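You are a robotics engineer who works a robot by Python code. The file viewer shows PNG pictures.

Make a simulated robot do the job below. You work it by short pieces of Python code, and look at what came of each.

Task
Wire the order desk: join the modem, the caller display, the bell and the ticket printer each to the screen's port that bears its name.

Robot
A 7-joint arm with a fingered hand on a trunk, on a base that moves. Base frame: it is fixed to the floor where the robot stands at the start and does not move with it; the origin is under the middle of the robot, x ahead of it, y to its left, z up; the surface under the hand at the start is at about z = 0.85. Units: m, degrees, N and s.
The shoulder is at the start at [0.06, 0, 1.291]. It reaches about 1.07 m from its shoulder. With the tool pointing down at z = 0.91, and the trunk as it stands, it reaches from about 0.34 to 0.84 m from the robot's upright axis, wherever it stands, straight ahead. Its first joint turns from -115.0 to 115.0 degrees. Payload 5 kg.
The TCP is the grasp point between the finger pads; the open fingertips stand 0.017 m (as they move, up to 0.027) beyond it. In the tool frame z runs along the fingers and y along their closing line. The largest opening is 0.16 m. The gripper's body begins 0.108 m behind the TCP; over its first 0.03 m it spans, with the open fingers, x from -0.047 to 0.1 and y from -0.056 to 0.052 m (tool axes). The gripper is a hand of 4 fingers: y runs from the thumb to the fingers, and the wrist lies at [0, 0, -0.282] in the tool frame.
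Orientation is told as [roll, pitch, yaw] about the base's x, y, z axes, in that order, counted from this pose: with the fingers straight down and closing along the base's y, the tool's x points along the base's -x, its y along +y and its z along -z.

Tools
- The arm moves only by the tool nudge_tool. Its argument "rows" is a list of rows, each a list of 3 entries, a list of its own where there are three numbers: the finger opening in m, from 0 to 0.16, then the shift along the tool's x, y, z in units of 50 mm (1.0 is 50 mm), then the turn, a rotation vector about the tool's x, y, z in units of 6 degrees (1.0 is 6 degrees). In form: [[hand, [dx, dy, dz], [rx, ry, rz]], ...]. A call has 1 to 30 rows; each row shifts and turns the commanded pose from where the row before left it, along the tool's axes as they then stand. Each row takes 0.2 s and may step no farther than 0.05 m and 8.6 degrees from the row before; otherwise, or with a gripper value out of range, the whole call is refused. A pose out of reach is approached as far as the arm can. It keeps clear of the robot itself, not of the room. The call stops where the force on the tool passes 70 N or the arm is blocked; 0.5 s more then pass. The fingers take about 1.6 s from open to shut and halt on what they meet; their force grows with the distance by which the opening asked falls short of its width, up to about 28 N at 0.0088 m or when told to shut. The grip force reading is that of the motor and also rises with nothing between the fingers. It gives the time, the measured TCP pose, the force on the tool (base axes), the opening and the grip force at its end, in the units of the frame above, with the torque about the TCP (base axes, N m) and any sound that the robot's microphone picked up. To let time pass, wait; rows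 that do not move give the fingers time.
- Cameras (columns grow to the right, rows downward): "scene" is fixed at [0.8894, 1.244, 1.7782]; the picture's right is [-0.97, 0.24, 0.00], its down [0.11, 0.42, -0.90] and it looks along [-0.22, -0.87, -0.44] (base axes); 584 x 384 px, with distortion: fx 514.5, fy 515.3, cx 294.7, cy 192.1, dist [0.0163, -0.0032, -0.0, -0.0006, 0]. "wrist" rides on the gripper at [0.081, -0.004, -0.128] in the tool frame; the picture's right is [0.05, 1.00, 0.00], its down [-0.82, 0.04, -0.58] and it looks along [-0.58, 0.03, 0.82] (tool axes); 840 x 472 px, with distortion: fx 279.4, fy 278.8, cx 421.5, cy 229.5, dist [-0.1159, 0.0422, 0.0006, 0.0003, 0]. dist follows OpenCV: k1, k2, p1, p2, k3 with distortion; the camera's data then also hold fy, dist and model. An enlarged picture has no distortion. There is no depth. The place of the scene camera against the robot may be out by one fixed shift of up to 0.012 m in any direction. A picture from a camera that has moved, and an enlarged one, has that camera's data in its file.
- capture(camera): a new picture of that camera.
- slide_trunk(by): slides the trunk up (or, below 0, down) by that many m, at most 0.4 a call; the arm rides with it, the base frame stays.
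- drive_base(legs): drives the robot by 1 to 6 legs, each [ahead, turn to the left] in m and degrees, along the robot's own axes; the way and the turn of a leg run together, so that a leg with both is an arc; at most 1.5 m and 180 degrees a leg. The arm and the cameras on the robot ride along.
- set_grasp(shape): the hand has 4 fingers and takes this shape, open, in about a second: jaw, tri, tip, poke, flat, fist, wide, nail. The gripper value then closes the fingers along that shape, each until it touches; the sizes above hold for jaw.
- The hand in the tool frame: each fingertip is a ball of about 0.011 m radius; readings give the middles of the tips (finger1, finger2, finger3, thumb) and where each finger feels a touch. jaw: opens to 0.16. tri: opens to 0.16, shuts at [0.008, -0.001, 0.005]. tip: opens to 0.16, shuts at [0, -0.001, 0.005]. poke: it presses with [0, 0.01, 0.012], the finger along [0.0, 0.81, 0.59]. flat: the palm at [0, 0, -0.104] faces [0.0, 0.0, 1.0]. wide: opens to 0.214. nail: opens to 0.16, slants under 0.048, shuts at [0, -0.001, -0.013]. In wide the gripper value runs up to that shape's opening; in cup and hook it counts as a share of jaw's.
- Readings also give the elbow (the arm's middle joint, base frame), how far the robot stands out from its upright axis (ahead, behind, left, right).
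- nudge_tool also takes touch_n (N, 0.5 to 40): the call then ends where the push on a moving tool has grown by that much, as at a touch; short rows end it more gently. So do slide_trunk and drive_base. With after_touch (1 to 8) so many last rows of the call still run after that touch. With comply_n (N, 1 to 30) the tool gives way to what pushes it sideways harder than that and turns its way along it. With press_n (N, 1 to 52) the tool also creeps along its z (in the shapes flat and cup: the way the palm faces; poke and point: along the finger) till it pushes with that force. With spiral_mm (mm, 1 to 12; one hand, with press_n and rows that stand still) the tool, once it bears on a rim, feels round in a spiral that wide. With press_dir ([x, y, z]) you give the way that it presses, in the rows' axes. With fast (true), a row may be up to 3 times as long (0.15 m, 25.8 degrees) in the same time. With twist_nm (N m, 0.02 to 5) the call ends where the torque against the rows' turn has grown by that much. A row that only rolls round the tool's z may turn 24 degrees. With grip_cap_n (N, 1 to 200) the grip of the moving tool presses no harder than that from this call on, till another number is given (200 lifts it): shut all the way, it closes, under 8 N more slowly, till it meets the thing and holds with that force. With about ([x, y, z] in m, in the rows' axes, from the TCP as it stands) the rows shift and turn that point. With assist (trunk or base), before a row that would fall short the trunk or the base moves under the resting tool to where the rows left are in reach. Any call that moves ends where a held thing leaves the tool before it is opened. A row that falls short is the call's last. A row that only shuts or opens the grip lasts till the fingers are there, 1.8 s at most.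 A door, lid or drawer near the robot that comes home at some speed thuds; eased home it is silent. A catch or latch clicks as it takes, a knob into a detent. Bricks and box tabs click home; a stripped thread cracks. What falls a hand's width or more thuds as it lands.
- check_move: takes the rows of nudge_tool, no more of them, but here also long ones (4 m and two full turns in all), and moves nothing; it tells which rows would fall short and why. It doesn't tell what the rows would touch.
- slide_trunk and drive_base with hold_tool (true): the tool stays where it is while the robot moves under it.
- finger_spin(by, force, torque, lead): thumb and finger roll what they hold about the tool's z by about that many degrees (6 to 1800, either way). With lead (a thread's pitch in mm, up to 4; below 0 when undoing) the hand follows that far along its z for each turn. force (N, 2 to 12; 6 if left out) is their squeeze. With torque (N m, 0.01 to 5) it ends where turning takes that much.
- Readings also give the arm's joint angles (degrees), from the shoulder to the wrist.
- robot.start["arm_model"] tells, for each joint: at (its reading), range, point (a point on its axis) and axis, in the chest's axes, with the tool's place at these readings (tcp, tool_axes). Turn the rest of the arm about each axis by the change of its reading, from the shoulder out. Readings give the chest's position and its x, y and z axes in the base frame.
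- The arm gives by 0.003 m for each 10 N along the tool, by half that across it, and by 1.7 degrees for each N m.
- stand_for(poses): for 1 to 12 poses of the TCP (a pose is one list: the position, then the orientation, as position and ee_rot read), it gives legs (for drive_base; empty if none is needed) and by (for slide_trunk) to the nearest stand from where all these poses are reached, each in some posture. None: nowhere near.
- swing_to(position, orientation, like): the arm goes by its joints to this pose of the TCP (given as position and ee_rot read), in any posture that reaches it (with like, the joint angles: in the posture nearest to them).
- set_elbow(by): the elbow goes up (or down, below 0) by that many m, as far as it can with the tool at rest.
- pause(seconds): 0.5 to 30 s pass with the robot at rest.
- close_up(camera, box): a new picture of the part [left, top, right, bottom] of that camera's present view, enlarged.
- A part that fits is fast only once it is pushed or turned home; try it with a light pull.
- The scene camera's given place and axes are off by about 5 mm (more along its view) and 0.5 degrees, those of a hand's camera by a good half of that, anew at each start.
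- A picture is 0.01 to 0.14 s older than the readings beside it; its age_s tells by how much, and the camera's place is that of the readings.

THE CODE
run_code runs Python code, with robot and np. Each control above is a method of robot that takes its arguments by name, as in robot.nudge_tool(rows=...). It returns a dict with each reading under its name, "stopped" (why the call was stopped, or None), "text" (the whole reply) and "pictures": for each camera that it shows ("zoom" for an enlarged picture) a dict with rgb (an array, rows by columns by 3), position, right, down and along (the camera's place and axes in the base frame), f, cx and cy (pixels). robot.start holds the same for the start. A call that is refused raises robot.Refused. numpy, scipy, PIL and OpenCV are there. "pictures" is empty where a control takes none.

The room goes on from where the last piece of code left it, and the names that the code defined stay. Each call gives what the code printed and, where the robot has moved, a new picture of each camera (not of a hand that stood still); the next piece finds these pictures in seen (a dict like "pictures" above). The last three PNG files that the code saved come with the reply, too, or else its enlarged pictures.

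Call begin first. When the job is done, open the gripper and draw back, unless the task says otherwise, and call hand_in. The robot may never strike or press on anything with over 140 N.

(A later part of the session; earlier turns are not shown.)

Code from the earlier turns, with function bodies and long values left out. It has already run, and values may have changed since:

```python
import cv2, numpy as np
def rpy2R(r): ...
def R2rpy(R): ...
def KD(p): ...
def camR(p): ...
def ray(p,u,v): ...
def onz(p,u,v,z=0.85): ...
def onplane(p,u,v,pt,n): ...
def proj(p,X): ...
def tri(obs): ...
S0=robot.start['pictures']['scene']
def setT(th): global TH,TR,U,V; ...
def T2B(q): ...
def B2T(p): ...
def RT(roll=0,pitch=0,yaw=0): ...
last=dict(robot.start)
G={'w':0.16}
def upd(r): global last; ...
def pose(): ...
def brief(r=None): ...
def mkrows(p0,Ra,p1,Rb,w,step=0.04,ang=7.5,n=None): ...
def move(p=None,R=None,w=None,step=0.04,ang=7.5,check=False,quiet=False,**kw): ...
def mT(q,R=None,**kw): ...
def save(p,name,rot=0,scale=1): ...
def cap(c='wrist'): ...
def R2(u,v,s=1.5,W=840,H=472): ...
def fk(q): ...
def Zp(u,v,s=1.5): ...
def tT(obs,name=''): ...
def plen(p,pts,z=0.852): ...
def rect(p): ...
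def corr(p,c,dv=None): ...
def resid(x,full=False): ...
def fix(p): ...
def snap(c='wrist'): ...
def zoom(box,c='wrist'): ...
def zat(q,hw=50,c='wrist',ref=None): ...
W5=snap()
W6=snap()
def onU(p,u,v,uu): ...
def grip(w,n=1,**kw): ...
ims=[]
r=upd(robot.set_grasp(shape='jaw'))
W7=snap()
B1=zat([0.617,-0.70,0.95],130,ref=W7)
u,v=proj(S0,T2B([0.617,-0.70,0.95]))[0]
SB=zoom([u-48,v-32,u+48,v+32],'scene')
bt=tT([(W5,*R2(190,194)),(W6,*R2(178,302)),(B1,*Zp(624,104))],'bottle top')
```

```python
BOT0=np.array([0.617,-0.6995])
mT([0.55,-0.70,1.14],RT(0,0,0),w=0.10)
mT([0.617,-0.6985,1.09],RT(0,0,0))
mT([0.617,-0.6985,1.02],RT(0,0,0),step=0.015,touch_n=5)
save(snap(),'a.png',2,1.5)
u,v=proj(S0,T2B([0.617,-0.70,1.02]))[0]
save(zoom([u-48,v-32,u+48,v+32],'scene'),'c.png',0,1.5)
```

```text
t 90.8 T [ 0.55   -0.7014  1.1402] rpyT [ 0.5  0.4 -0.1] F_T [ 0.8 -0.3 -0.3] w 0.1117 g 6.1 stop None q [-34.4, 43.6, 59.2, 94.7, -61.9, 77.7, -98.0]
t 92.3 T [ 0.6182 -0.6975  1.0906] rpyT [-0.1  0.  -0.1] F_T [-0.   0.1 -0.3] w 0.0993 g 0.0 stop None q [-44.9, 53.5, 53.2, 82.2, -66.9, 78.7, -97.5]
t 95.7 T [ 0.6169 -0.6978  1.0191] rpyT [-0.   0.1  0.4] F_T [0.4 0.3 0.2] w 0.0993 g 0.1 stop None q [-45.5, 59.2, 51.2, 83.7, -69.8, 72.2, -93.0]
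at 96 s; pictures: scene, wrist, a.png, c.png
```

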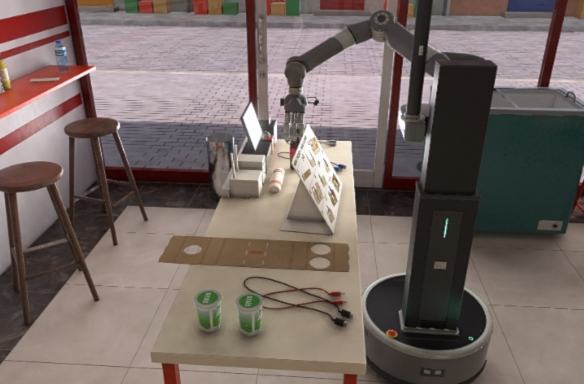

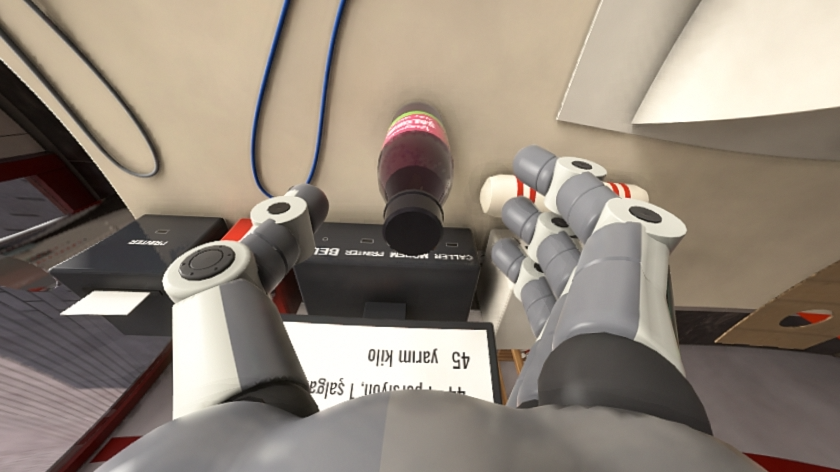

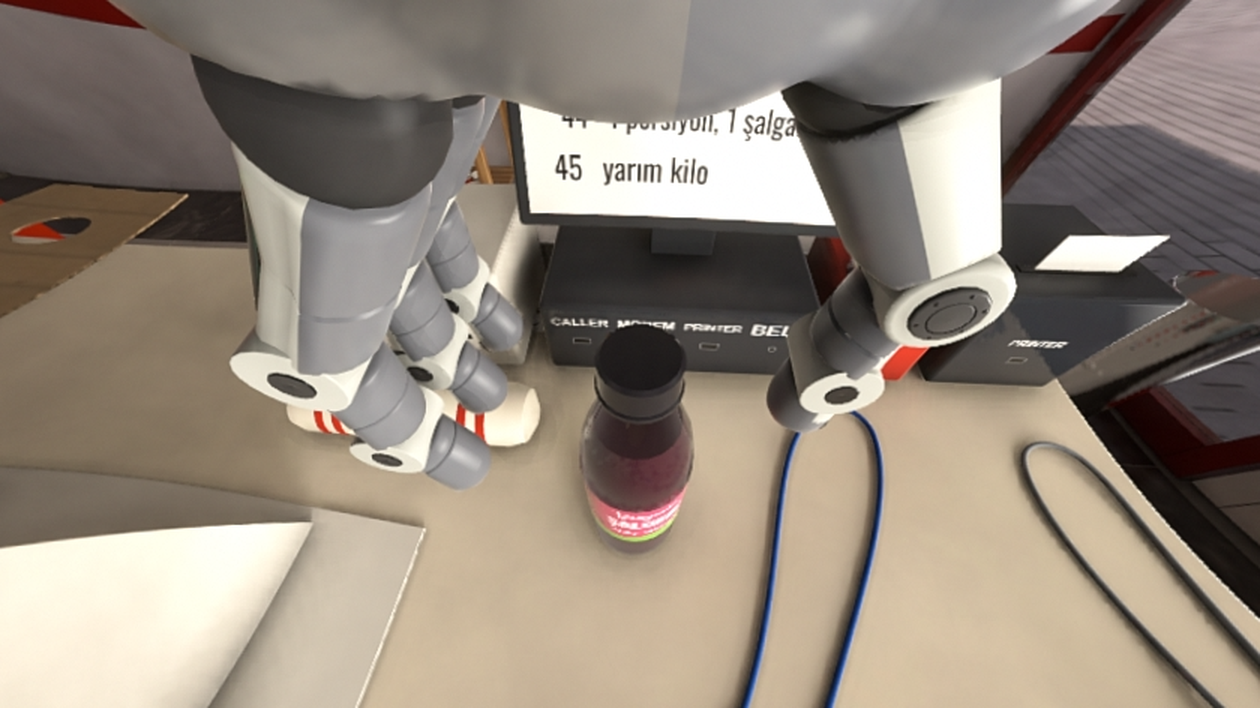

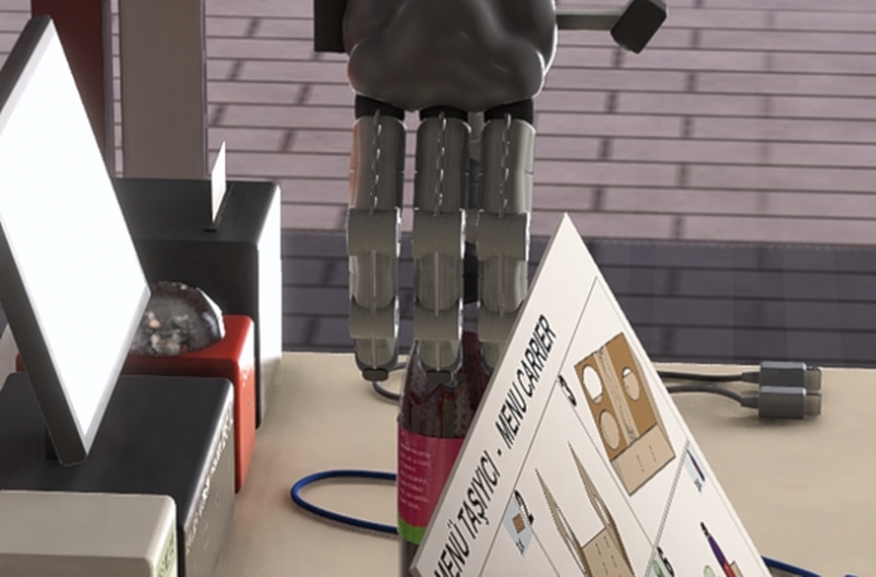

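```python
mT([0.617,-0.6985,0.957],RT(0,0,0),step=0.015,touch_n=4)
r=grip(0.062,2);r=grip(0.0,3,grip_cap_n=20);print(r['text'])
mT([0.617,-0.6985,0.985],RT(0,0,0),step=0.007)
r=upd(robot.pause(seconds=1));print(r['text'])
save(snap(),'a.png',2,1.5)
```

```text
t 98.7 T [ 0.6176 -0.7007  0.9578] rpyT [ 0.  -0.4 -0. ] F_T [-0.8 -0.5 -0.9] w 0.0993 g 0.1 stop None q [-46.9, 64.3, 48.1, 83.3, -71.4, 66.3, -89.3]
t: 102.0
position: [0.3647, -0.8595, 0.958]
ee_rot: [0.0, -0.4, -18.4]
contact_force: [-0.2, -0.4, 0.1]
mean force: [-0.17, 0.15, 0.24]
ft_torque: [-0.02, 0.01, 0.0]
width: 0.0407
gripper_force: 0.1
shape: jaw
fingertips: [[0.0301, 0.0217, 0.0069], [-0.0001, 0.0372, 0.007], [-0.0298, 0.0192, 0.0057], [0.0003, -0.0382, 0.0047]]
touch: [[0.0233, 0.017, 0.0073], -, -, [0.0004, -0.0265, 0.004]]
joint angles: [-46.9, 64.3, 48.1, 83.3, -71.4, 66.4, -89.2]
elbow: [0.0193, -0.8317, 1.436]
joints allow a turn about the tool's z of: [320.0, -80.0]
trunk travel left (down, up): [-0.899, 0.091]
robot x, y, heading: [-0.1587, -0.4679, -108.4]
stands out: [0.368, 0.302, 0.675, 0.345]
chest position: [-0.1574, -0.4694, 1.2904]
chest axes: [[-0.3172, -0.9484, 0.0], [0.9484, -0.3172, -0.0003], [0.0002, -0.0001, 1.0]]
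t 103.3 T [ 0.6174 -0.6966  0.9848] rpyT [-0.1  0.3  0. ] F_T [ 0.3  0.2 -3.3] w 0.0303 g 19.9 stop None q [-46.9, 61.8, 48.9, 83.3, -70.1, 69.2, -91.1]
    touch: [[0.0237, 0.0141, 0.0099], [0.0, 0.0271, 0.0085], [-0.0204, 0.0042, 0.0055], [0.0019, -0.0196, 0.0044]]
t: 104.3
position: [0.3663, -0.856, 0.9851]
ee_rot: [0.0, 0.2, -18.4]
contact_force: [0.0, 0.1, -1.5]
mean force: [-0.25, -0.36, -1.9]
ft_torque: [0.07, -0.01, -0.03]
width: 0.0281
gripper_force: 20.7
shape: jaw
fingertips: [[0.0298, 0.018, 0.0056], [0.0006, 0.0337, 0.0068], [-0.0303, -0.0003, 0.0037], [0.0002, -0.0307, 0.0029]]
touch: [[0.0242, 0.0139, 0.0123], [0.0004, 0.0256, 0.0077], [-0.0215, 0.0028, 0.0058], [-0.0002, -0.0201, 0.0066]]
joint angles: [-46.9, 61.8, 49.0, 83.2, -70.0, 69.2, -91.2]
elbow: [0.0173, -0.827, 1.452]
trunk travel left (down, up): [-0.899, 0.091]
robot x, y, heading: [-0.1587, -0.4679, -108.4]
stands out: [0.363, 0.302, 0.676, 0.345]
chest position: [-0.1575, -0.47, 1.2887]
chest axes: [[-0.3172, -0.9484, -0.0001], [0.9484, -0.3172, -0.0004], [0.0003, -0.0002, 1.0]]
at 104 s; pictures: scene, wrist, a.png
```

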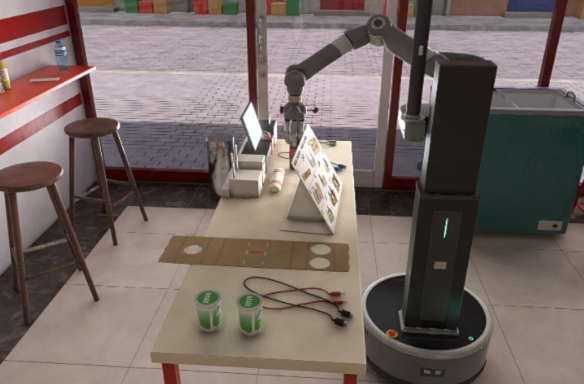

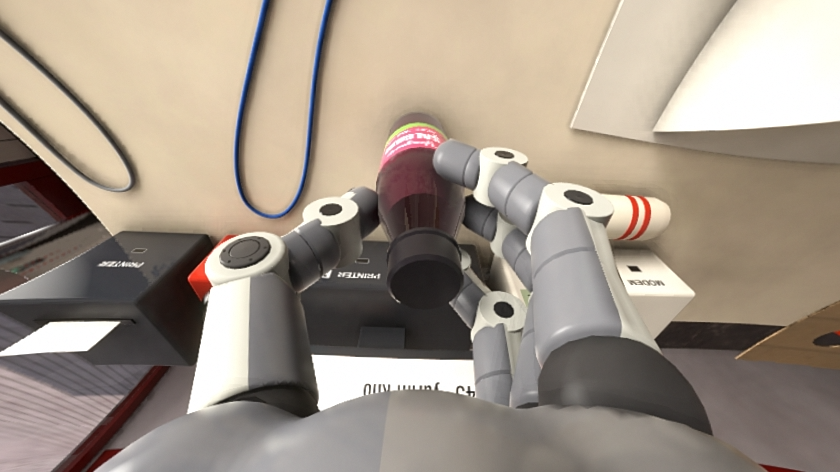

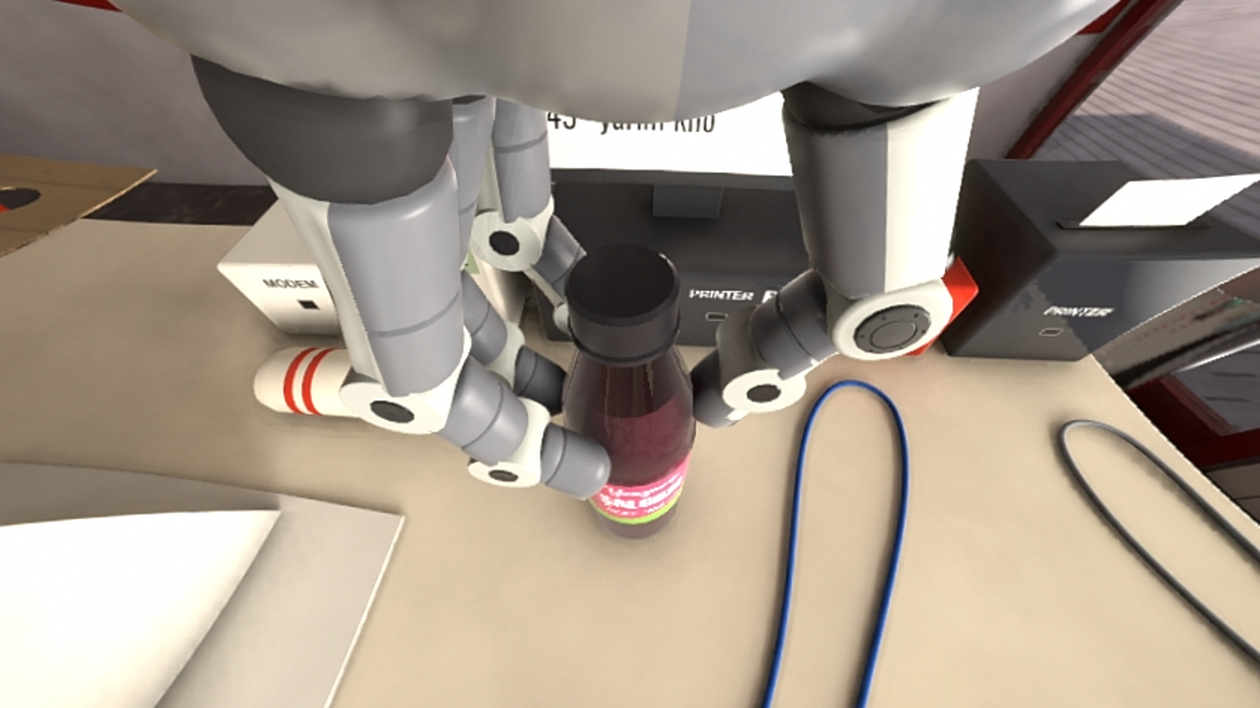

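```python
def szoom(q,hw=48):
    u,v=proj(S0,T2B(q))[0];return zoom([u-hw,v-hw*2/3,u+hw,v+hw*2/3],'scene')
mT([0.617,-0.6985,1.03],RT(0,0,0),step=0.008)
r=upd(robot.pause(seconds=1));print(r['mean force'],r['touch'])
mT([0.68,-0.6985,1.13],RT(0,0,0),step=0.012)
r=upd(robot.pause(seconds=1));print(r['mean force'],r['touch'])
s=szoom([0.68,-0.7,1.11],55);save(s,'c.png',0,1.5)
```

```text
t 106.0 T [ 0.6167 -0.6991  1.0295] rpyT [-0.   0.2 -0. ] F_T [-1.   0.3 -3.8] w 0.0273 g 20.3 stop None q [-45.5, 58.4, 51.4, 83.5, -69.3, 73.3, -93.6]
    touch: [[0.0236, 0.0143, 0.013], [-0.0003, 0.0252, 0.0081], [-0.0212, 0.003, 0.0057], [0.0007, -0.0197, 0.0063]]
[0.29, 0.04, -3.87] [[0.0234, 0.0139, 0.0128], [0.0009, 0.0263, 0.0079], [-0.0212, 0.0033, 0.0052], [0.0015, -0.0194, 0.0059]]
t 109.4 T [ 0.6816 -0.6982  1.1299] rpyT [ 0.  -0.2 -0.1] F_T [ 0.5  0.6 -4. ] w 0.0273 g 20.3 stop None q [-54.2, 57.2, 49.5, 63.4, -67.9, 90.1, -108.0]
    touch: [[0.0241, 0.0146, 0.0129], [-0.0006, 0.0259, 0.0083], [-0.021, 0.0034, 0.0066], [0.0015, -0.0198, 0.0056]]
[-0.21, 0.14, -3.38] [[0.0235, 0.0141, 0.0135], [0.0, 0.0253, 0.008], [-0.0216, 0.0029, 0.0071], [0.0005, -0.0202, 0.0058]]
at 110 s; pictures: scene, wrist, c.png
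```

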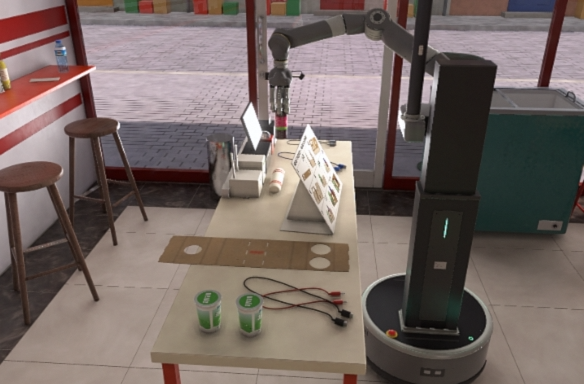

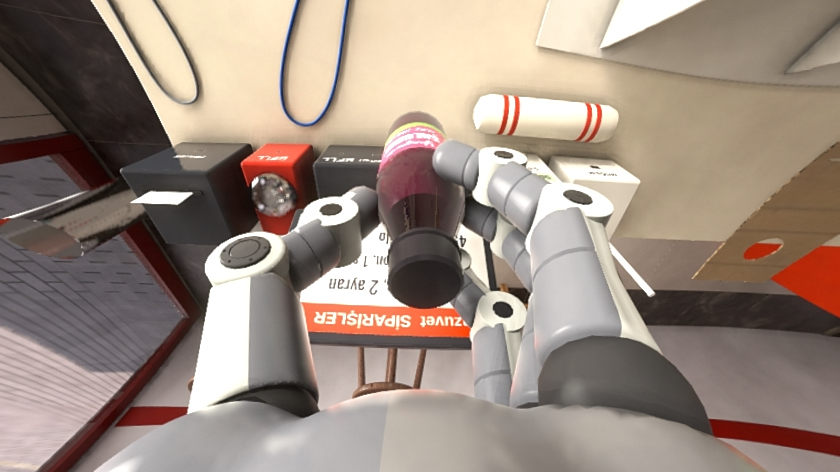

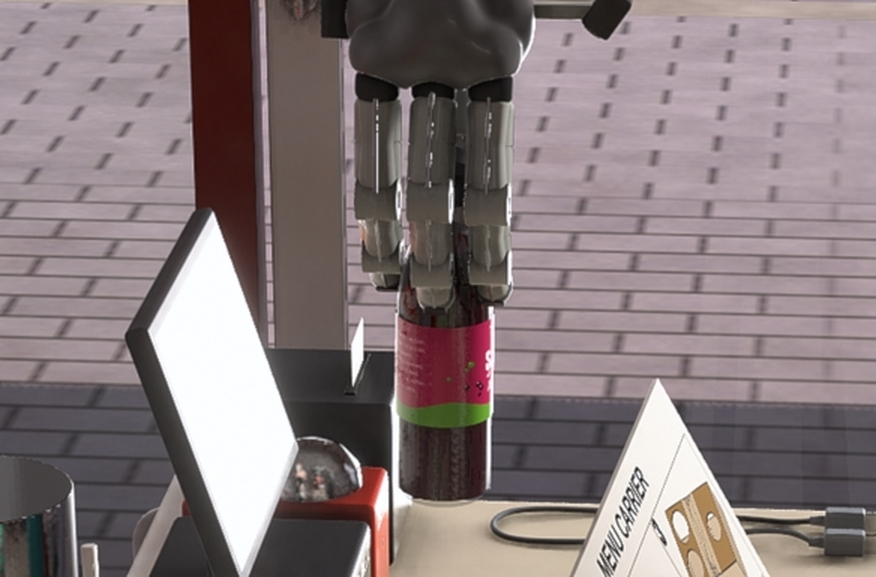

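```python
W8=snap();WR0=zat([0.68,-0.52,0.874],85,ref=W8);save(WR0,'b.png',2,1.5)
r=upd(robot.drive_base(legs=[[-0.45,0]]));brief();print(B2T([*r['robot x, y, heading'][:2],0]),r['robot x, y, heading'])
mT([0.76,-0.17,1.13],RT(0,0,0),step=0.015)
W9=snap();save(W9,'a.png',2,1.5)
```

```text
t 113.8 T [ 0.6828 -0.3038  1.133 ] rpyT [-0.5  0.2  0.3] F_T [0.3 0.2 0.3] w 0.0 g 20.3 stop stopped in leg 1: the held thing left the tool; the commanded pose is now the measured one q [-55.2, 57.1, 49.0, 62.8, -68.2, 91.1, -108.5]
    heard: thud
[ 0.0028 -0.1045  0.    ] [-0.0303, -0.1, -108.6]
t 117.0 T [ 0.7596 -0.1729  1.132 ] rpyT [ 0.1  0.  -0.2] F_T [-0.8 -0.9 -0.8] w 0.0 g 19.5 stop None q [-77.6, 67.6, 42.7, 35.0, -71.1, 103.3, -111.7]
at 118 s; pictures: scene, wrist, b.png, a.png
```

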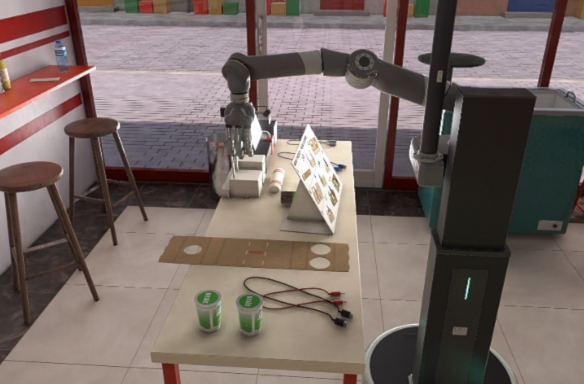

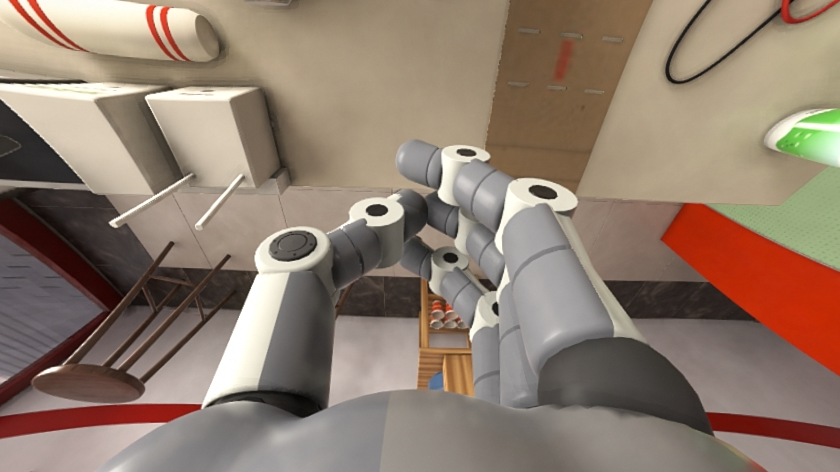

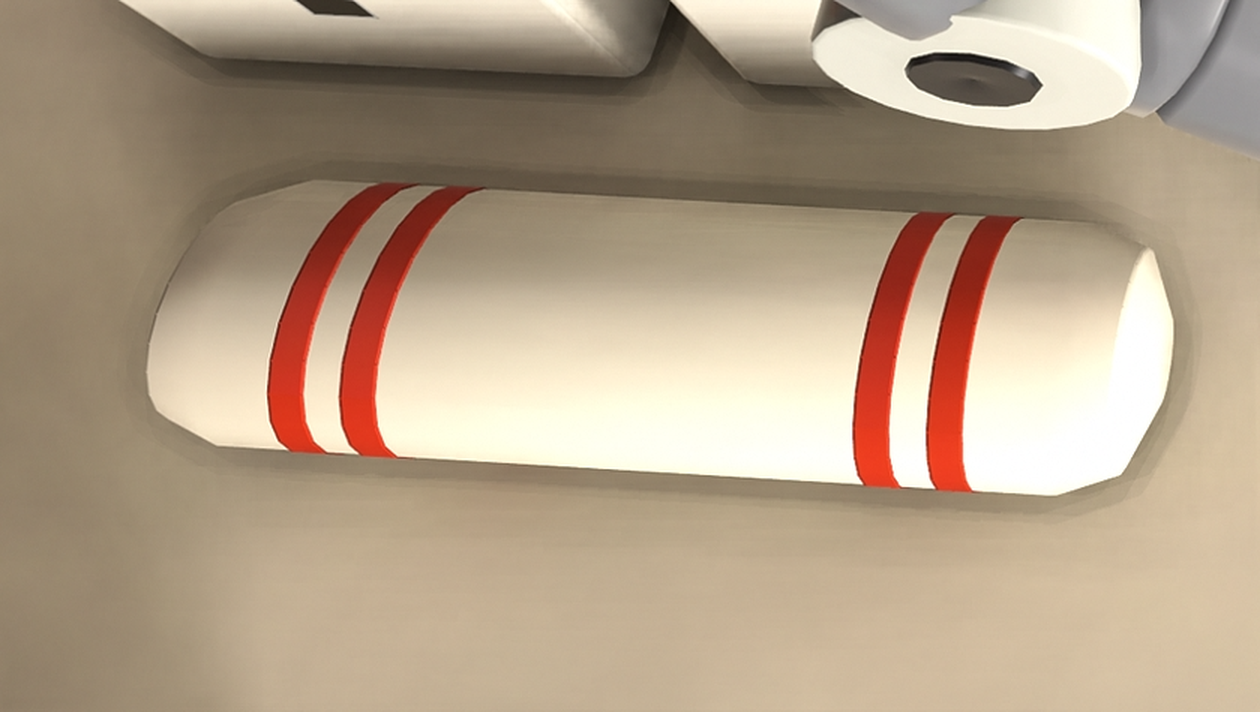

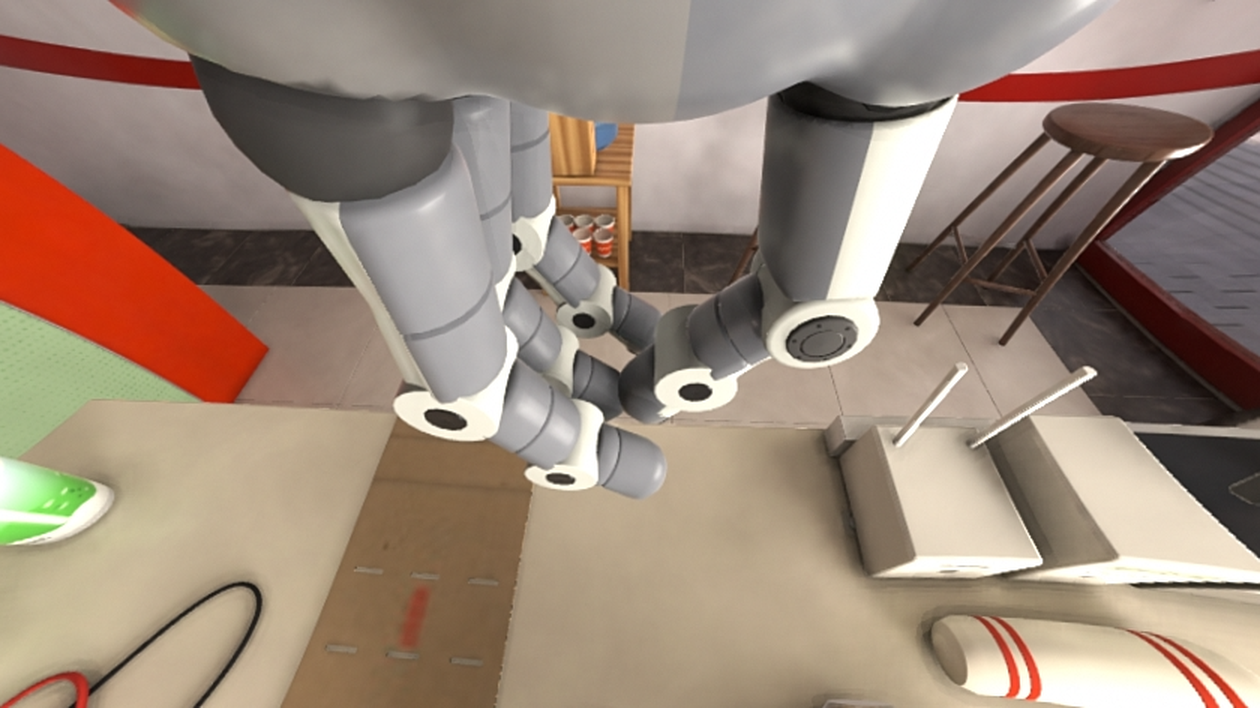

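```python
s=szoom([0.62,-0.4,0.9],55);save(s,'c.png',0,1.5)
mT([0.72,-0.30,1.16],RT(0,0,-90),step=0.03)
W10=snap();save(W10,'a.png',2,1.5)
```

```text
t 124.0 T [ 0.7215 -0.2977  1.158 ] rpyT [  0.2  -0.1 -90.1] F_T [-0.9 -0.5 -0.6] w 0.0 g 20.5 stop None q [-64.2, 59.4, 40.6, 47.4, -64.7, 98.5, -27.2]
at 125 s; pictures: scene, wrist, c.png, a.png
```

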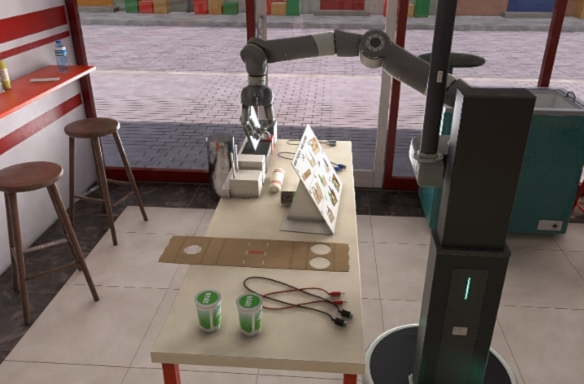

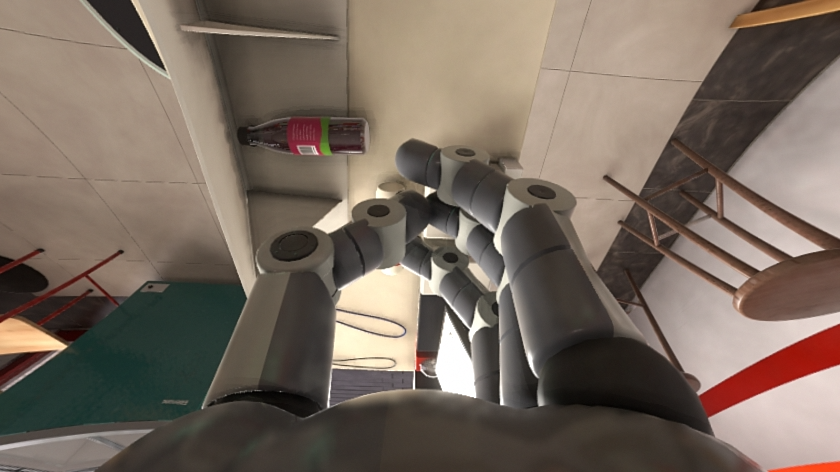

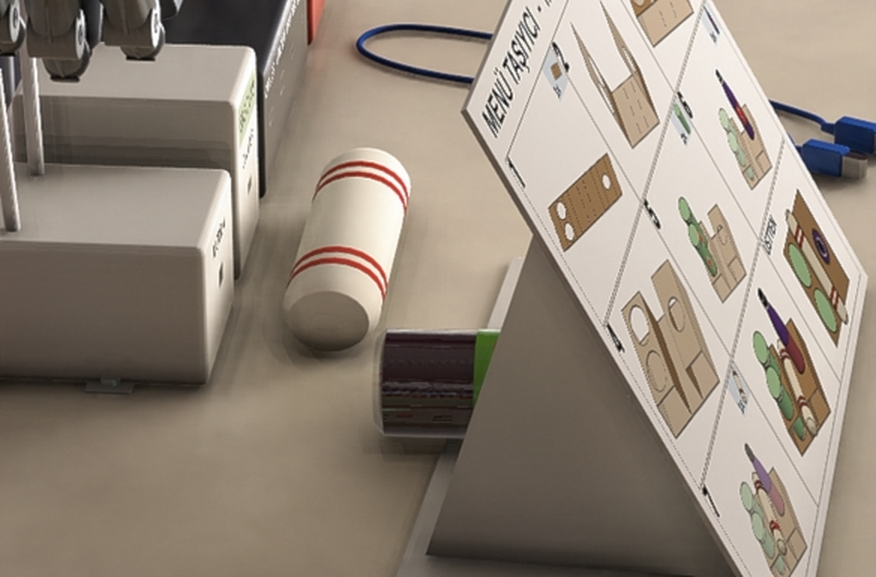

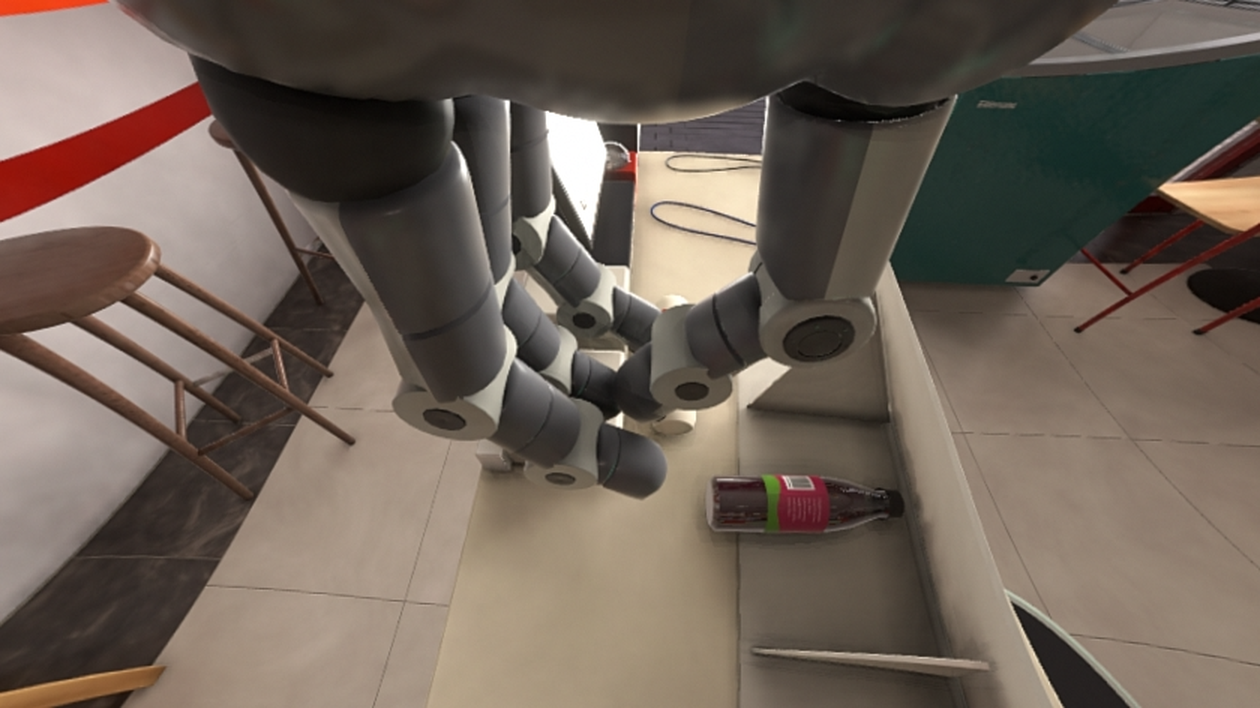

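```python
grip(0.16,2,grip_cap_n=200)
W11=snap();save(W11,'a.png',2,1.5)
B2=zat([0.56,-0.32,0.88],100,ref=W11);save(B2,'b.png',2,1.5)
mT([0.70,-0.22,1.10],RT(0,0,-120),step=0.03)
W12=snap();save(W12,'c.png',2,1.5)
```

```text
t 129.6 T [ 0.6976 -0.2205  1.1017] rpyT [  -0.5    0.1 -119.9] F_T [ 0.5 -0.2  0.8] w 0.1596 g 0.1 stop None q [-65.6, 56.6, 39.9, 62.8, -58.6, 85.0, 17.5]
at 130 s; pictures: scene, wrist, a.png, b.png, c.png
```

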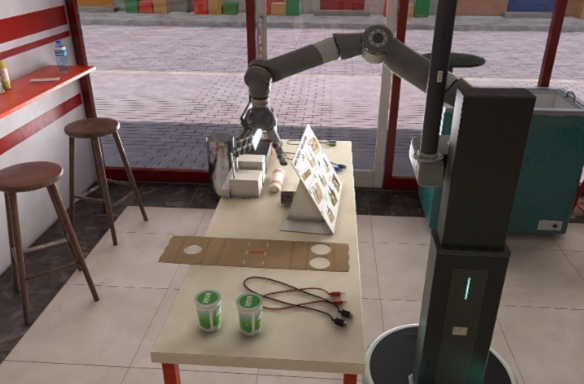

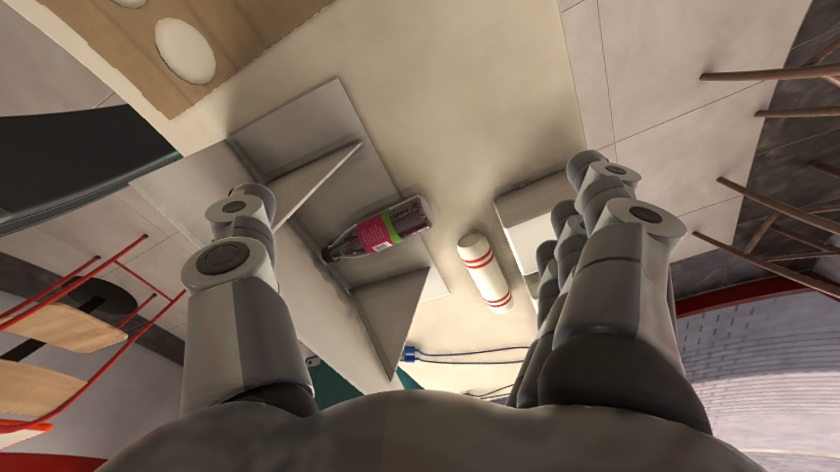

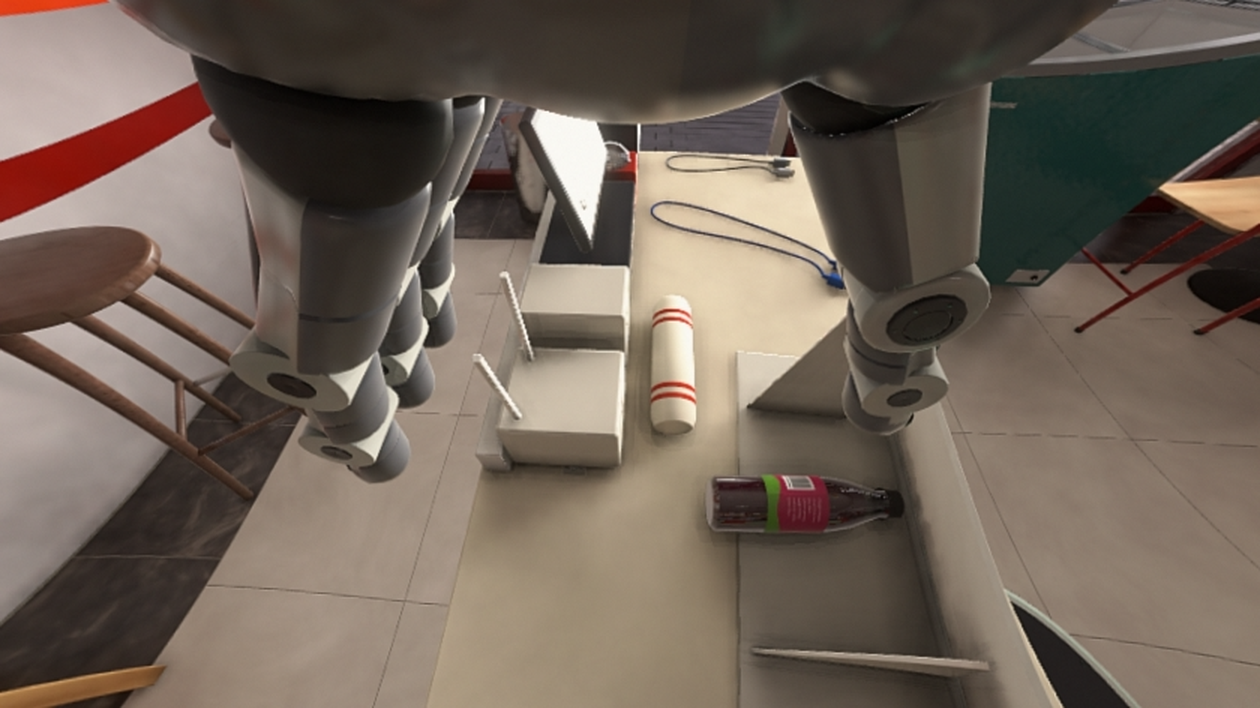

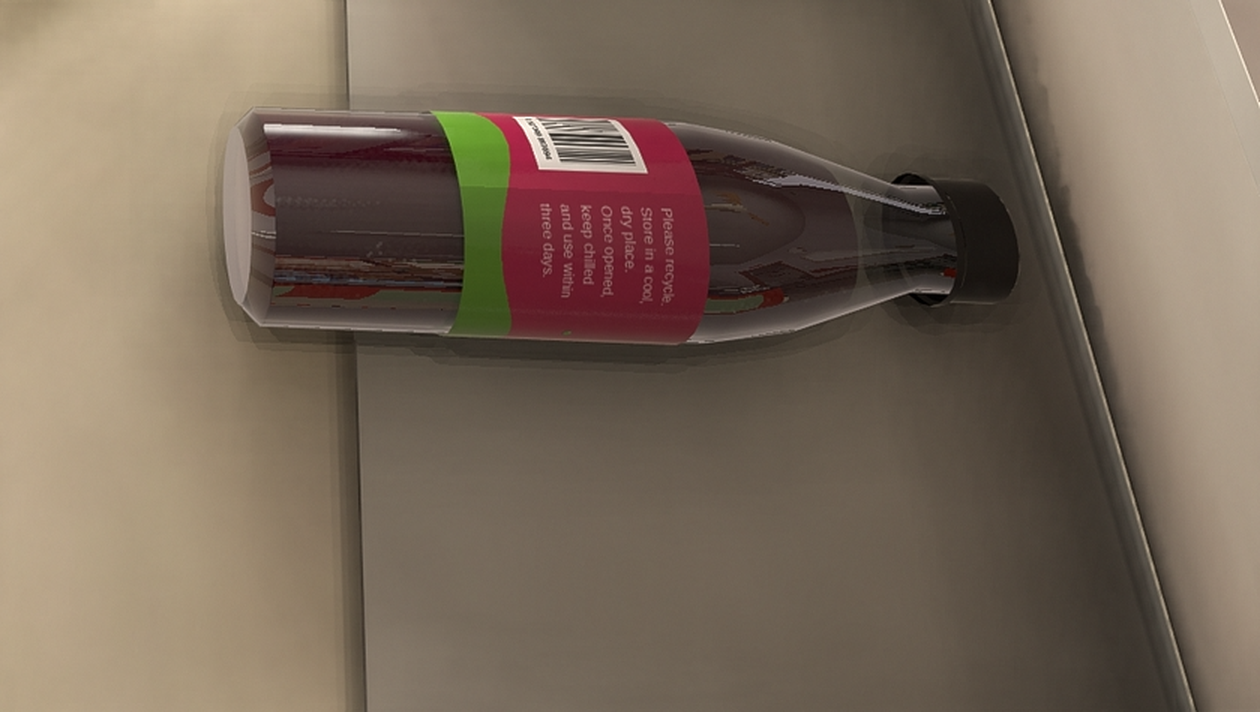

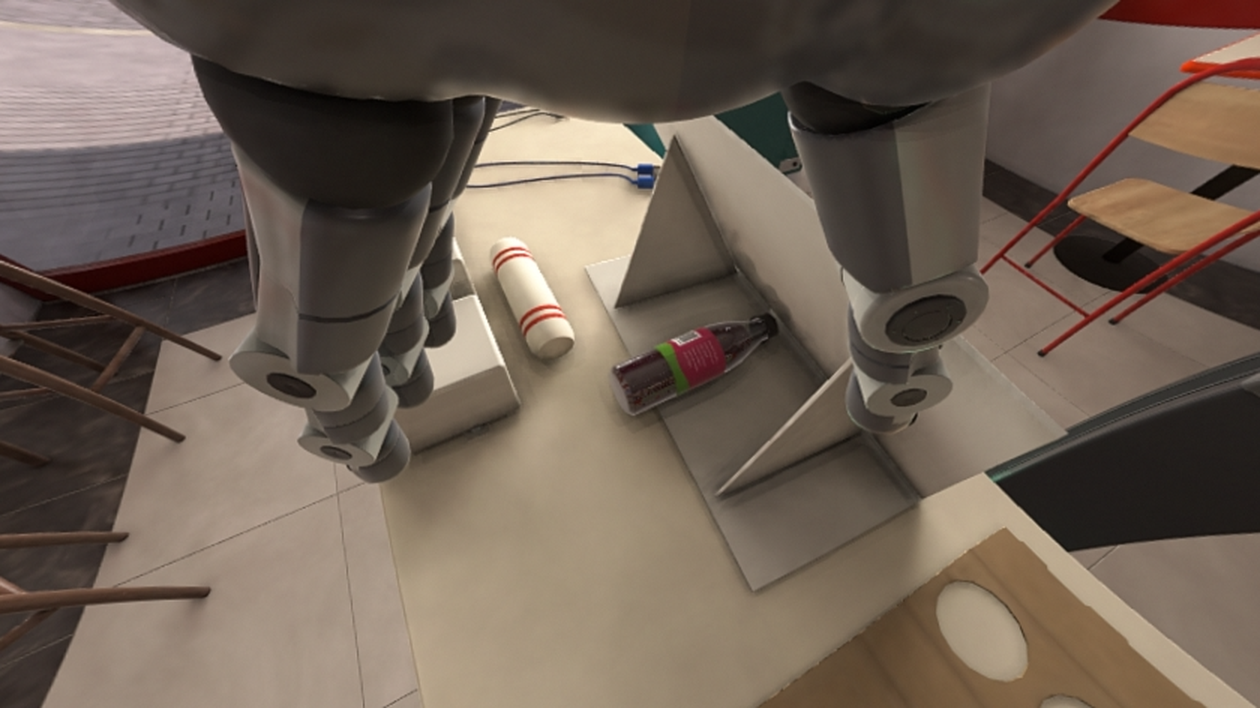

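```python
tT([(W11,*R2(737,351)),(W12,*R2(585,266))],'sign base back R')
tT([(W11,*R2(749,407)),(W12,*R2(616,306))],'strut R foot')
tT([(W11,*R2(753,650)),(W12,*R2(717,494))],'strut L foot')
print('sign base back L',B2T(onz(W12,*R2(754,589),0.853)))
tT([(W11,*R2(619,465)),(W12,*R2(519,409))],'modem front-left foot')
tT([(W11,*R2(622,432)),(W12,*R2(503,367))],'modem front-left top')
tT([(W11,*R2(672,425)),(W12,*R2(557,346))],'wrap left end')
print('wrap right',B2T(onz(W11,*R2(674,296),0.885)))
print('wrap before',[B2T(onz(WR0,*Zp(*uv),0.874)) for uv in [(262,315),(1080,355)]])
print('wrap now',[B2T(onz(W11,*R2(*uv),0.874)) for uv in [(673,312),(673,410)]])
bb=B2T(onz(B2,*Zp(238,214),0.881));bc=B2T(onz(B2,*Zp(985,240),0.881));print(bb,bc,np.degrees(np.arctan2(*(bb-bc)[[1,0]])))
print(B2T(onz(W12,*R2(622,390),0.881)),B2T(onz(W12,*R2(767,325),0.881)))
print('sign top',B2T(onz(W11,*R2(900,285),1.11)),B2T(onz(W11,*R2(1050,690),1.11)))
print('antennas');print(B2T(onz(W11,*R2(519,418),0.93)),B2T(onz(W11,*R2(529,358),0.93)))
print('cardboard',B2T(onz(W9,*R2(530,500))),B2T(onz(W9,*R2(500,700))),'far edge',B2T(onz(W9,*R2(750,427))))
```

```text
sign base back R [ 0.5935 -0.5541  0.8518] [0.0002, 0.0002]
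strut R foot [ 0.5879 -0.4698  0.8519] [0.0003, 0.0003]
strut L foot [ 0.6086 -0.2184  0.8534] [0.0005, 0.0005]
sign base back L [ 0.6249 -0.1359  0.853 ]
modem front-left foot [ 0.7403 -0.3984  0.83  ] [0.0008, 0.0008]
modem front-left top [ 0.7379 -0.4074  0.8978] [0.0021, 0.0021]
wrap left end [ 0.6799 -0.4331  0.8669] [0.0019, 0.0019]
wrap right [ 0.6787 -0.6174  0.885 ]
wrap before [array([ 0.6804, -0.4402,  0.874 ]), array([ 0.6813, -0.6064,  0.874 ])]
wrap now [array([ 0.6794, -0.5984,  0.874 ]), array([ 0.6811, -0.449 ,  0.874 ])]
[ 0.6475 -0.3442  0.881 ] [ 0.458  -0.3475  0.881 ] 1.0112415695702561
[ 0.6435 -0.3423  0.881 ] [ 0.4618 -0.3459  0.881 ]
sign top [ 0.5573 -0.4116  1.11  ] [ 0.5728 -0.2097  1.11  ]
antennas
[ 0.8348 -0.4004  0.93  ] [ 0.8385 -0.4726  0.93  ]
cardboard [ 0.7978 -0.0686  0.85  ] [ 0.6335 -0.071   0.85  ] far edge [ 0.8886 -0.2951  0.85  ]
at 130 s; pictures: none, as the robot has not moved
```

```python
def boxd(P,lo,hi):
    d=np.maximum(np.maximum(np.array(lo)-P,P-np.array(hi)),0);return np.linalg.norm(d,axis=1)
def polypts(a,b,c,d,n=40):
    a,b,c,d=map(np.array,(a,b,c,d));s,t=np.meshgrid(np.linspace(0,1,n),np.linspace(0,1,n));s=s.reshape(-1,1);t=t.reshape(-1,1)
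    return (a*(1-s)+b*s)*(1-t)+(d*(1-s)+c*s)*t
from scipy.spatial import cKDTree
SIGN=np.vstack([polypts([0.586,-0.135,1.113],[0.554,-0.556,1.113],[0.403,-0.546,0.851],[0.434,-0.126,0.851],70),
 polypts([0.588,-0.47,0.852],[0.53,-0.468,1.06],[0.53,-0.468,1.06],[0.42,-0.46,0.852]),polypts([0.609,-0.218,0.852],[0.55,-0.215,1.06],[0.55,-0.215,1.06],[0.44,-0.21,0.852])])
PANEL=polypts([0.787,-0.608,0.956],[0.787,-0.845,0.956],[0.842,-0.845,1.11],[0.842,-0.608,1.11])
ANT=np.vstack([np.linspace([0.836,v,0.92],[0.845,v,1.03],15) for v in(-0.402,-0.472)])
TREES={'sign':cKDTree(SIGN),'panel':cKDTree(PANEL),'ant':cKDTree(ANT)}
BOXES={'modem':([0.7425,-0.488,0.85],[0.86,-0.388,0.928]),'caller':([0.7425,-0.596,0.85],[0.86,-0.512,0.956]),'screen':([0.7425,-0.83,0.85],[0.86,-0.622,0.929]),'bell':([0.7425,-0.928,0.85],[0.86,-0.857,0.929]),'dome':([0.748,-0.922,0.92],[0.81,-0.863,0.955]),'printer':([0.7425,-1.066,0.85],[0.86,-0.954,0.962]),'table':([0.355,-1.09,0.8],[0.89,0.5,0.85])}
WRAP=[np.array([0.680,-0.60,0.874]),np.array([0.680,-0.447,0.874]),0.023]
def seg(a,b,r,n=6): return [np.r_[x,r] for x in np.linspace(a,b,n)]
def handspheres(shape,w):
    S=[]
    for x in(-0.015,0.015):
        for y in(-0.022,0.02):
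            for z in(-0.135,-0.16): S.append([x,y,z,0.034])
    S+=seg([0,0,-0.18],[0,0,-0.25],0.04)+[[0.087,-0.004,-0.135,0.024],[0.06,-0.004,-0.14,0.012],[-0.05,0,-0.15,0.02]]
    d=(w-0.016)/2
    th=[[0,-0.020-d,0.0044],[0,-0.037-d,-0.022],[0,-0.063-d*.55,-0.059],[0,-0.046,-0.113]]
    fi=np.array([[0,0.018+d,0.0065],[0,0.0345+d,-0.012],[0,0.05+d*.55,-0.053],[0,0.03,-0.113]])
    ch=[th,fi]
    for x in(-0.03,0.03):
        if shape=='jaw': ch.append(fi+[x,0,0])
        else:
            ch.append([[x,0.124,-0.014],[x,0.10,-0.035],[x,0.07,-0.068],[x,0.03,-0.113]])
            ch.append([[x,0.11,-0.004],[x,0.088,-0.029],[x,0.063,-0.064],[x,0.03,-0.113]])
    for c in ch:
        S+=seg(c[0],c[1],0.011,4)+[np.r_[c[1],0.014]]+seg(c[1],c[2],0.012,4)+[np.r_[c[2],0.016]]+seg(c[2],c[3],0.014,5)
    return np.array(S,float)
def dists(S,skip=()):
    P=S[:,:3];out={}
    for k,t in TREES.items(): out[k]=(t.query(P)[0]-S[:,3]).min()
    for k,(lo,hi) in BOXES.items(): out[k]=(boxd(P,lo,hi)-S[:,3]).min()
    a,b,r=WRAP;t=np.clip((P-a)@(b-a)/((b-a)@(b-a)),0,1);out['wrap']=(np.linalg.norm(P-a-t[:,None]*(b-a),axis=1)-r-S[:,3]).min()
    return {k:round(float(v),4) for k,v in sorted(out.items(),key=lambda kv:kv[1])[:4] if k not in skip}
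def hclear(qT,R,shape=None,w=None):
    S=handspheres(shape or last['shape'],last['width'] if w is None else w)
    S[:,:3]=np.array(qT)+S[:,:3]@(TR.T@R).T;return dists(S)
def aclear(q=None):
    q=last['joint angles'] if q is None else q
    p,R,pts=fk(q);C=np.array(last['chest axes']).T;c=np.array(last['chest position'])
    P=(pts@C.T+c)@TR
    return dists(np.array(seg(P[1],P[3],0.065,10)+seg(P[3],P[4],0.055,4)+seg(P[4],P[5],0.05,10)+[np.r_[P[5],0.065]])),P[3].round(3)
def clear():
    p,R=pose();print('hand',hclear(B2T(p),R),'arm',*aclear())
grip(0.085,2)
mT([0.70,-0.25,1.14],RT(0,0,-180));clear()
r=upd(robot.slide_trunk(by=0.08,hold_tool=True));brief();clear()
r=upd(robot.set_elbow(by=0.2));brief();clear()
for th in(0,8,15): print(th,hclear([0.625,-0.344,0.882],RT(0,-th,180),'jaw',0.085))
```

```text
t 134.4 T [ 0.7004 -0.249   1.14  ] rpyT [  0.    0.2 180. ] F_T [-0.3 -0.2 -0.3] w 0.0842 g 0.0 stop None q [-67.8, 52.9, 31.8, 59.7, -51.6, 87.5, 70.2]
hand {'sign': 0.0879, 'ant': 0.1735, 'modem': 0.2126, 'caller': 0.2624} arm {'sign': 0.2647, 'ant': 0.3784, 'panel': 0.4304, 'modem': 0.4478} [ 0.312 -0.271  1.496]
t 136.1 T [ 0.7003 -0.2509  1.1389] rpyT [   0.1    0.1 -179.8] F_T [ 0.6  0.8 -0.4] w 0.0842 g 0.1 stop None q [-66.6, 58.0, 32.9, 63.3, -52.5, 78.4, 76.0]
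hand {'sign': 0.0879, 'ant': 0.1719, 'modem': 0.2109, 'caller': 0.2604} arm {'sign': 0.2643, 'ant': 0.3776, 'panel': 0.4298, 'modem': 0.4471} [ 0.326 -0.283  1.544]
t 137.3 T [ 0.7008 -0.251   1.139 ] rpyT [   0.1    0.2 -179.8] F_T [-0.1  0.4 -0.2] w 0.0845 g 0.1 stop None q [-76.5, 54.7, 12.9, 63.4, -32.6, 74.0, 68.4]
hand {'sign': 0.0884, 'ant': 0.1715, 'modem': 0.2109, 'caller': 0.2603} arm {'sign': 0.2654, 'ant': 0.3787, 'panel': 0.4306, 'modem': 0.4483} [ 0.332 -0.235  1.564]
0 {'wrap': 0.0097, 'table': 0.0145, 'sign': 0.015, 'modem': 0.0718}
8 {'wrap': 0.0073, 'table': 0.0104, 'sign': 0.0405, 'modem': 0.0644}
15 {'wrap': 0.0057, 'table': 0.007, 'sign': 0.0475, 'modem': 0.0543}
at 137 s; pictures: scene, wrist
```

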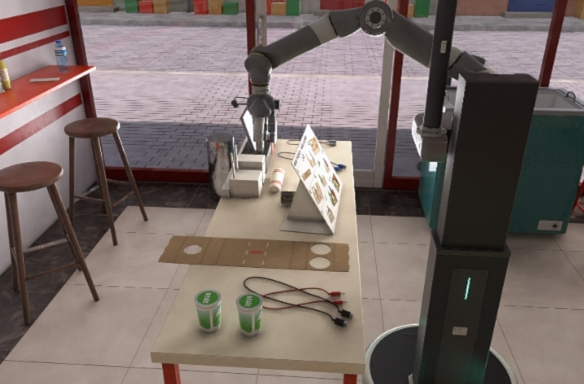

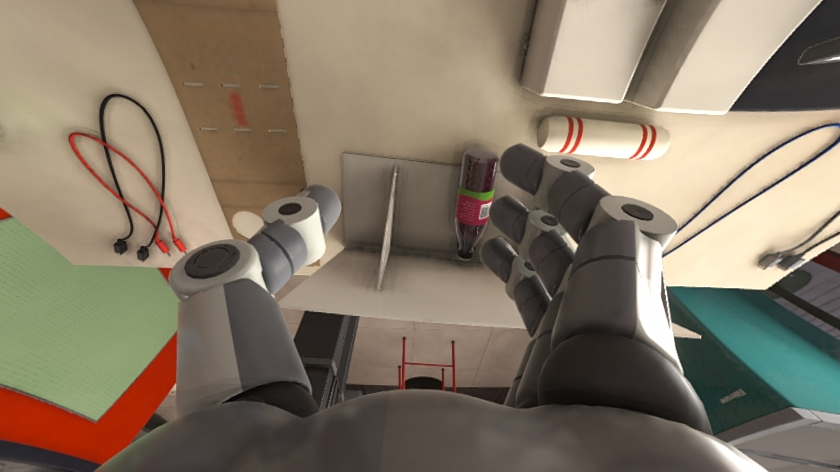

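```python
Rg=RT(0,-14,180);zg=TR.T@Rg[:,2]
qg=np.array([0.614,-0.343,0.883])
for d in(0,0.03,0.06,0.1,0.15): print(d,hclear(qg+[d*0.35,0,d],Rg,'jaw',0.078))
mT(qg+[0.06,0,0.17],Rg,w=0.078);clear()
mT(qg+[0.025,0,0.07],Rg,step=0.02,touch_n=4);clear()
save(snap(),'a.png',2,1.5)
```

```text
0 {'table': 0.0084, 'wrap': 0.0161, 'sign': 0.0436, 'modem': 0.0582}
0.03 {'wrap': 0.0256, 'sign': 0.0376, 'table': 0.0384, 'modem': 0.0655}
0.06 {'sign': 0.0339, 'wrap': 0.046, 'modem': 0.0639, 'table': 0.0684}
0.1 {'sign': 0.0519, 'modem': 0.0669, 'wrap': 0.0762, 'ant': 0.095}
0.15 {'sign': 0.0715, 'modem': 0.0925, 'ant': 0.1192, 'wrap': 0.1221}
t 138.7 T [ 0.6724 -0.3416  1.0515] rpyT [  0.  -13.8 179.9] F_T [-0.9 -0.7  0.5] w 0.0778 g 0.0 stop None q [-74.3, 73.9, 7.3, 39.2, -39.6, 96.8, 50.5]
hand {'sign': 0.0744, 'modem': 0.107, 'ant': 0.1292, 'caller': 0.1359} arm {'sign': 0.2062, 'ant': 0.2537, 'panel': 0.2929, 'modem': 0.3346} [ 0.371 -0.263  1.441]
t 143.3 T [ 0.6405 -0.3417  0.9539] rpyT [  0.  -14.3 179.9] F_T [0.4 0.4 0.6] w 0.0778 g 0.0 stop None q [-72.8, 77.4, 8.1, 47.7, -35.9, 82.3, 57.6]
hand {'sign': 0.0387, 'wrap': 0.0538, 'modem': 0.0623, 'table': 0.0792} arm {'sign': 0.1149, 'ant': 0.1807, 'modem': 0.2387, 'panel': 0.2544} [ 0.371 -0.274  1.418]
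at 143 s; pictures: scene, wrist, a.png
```

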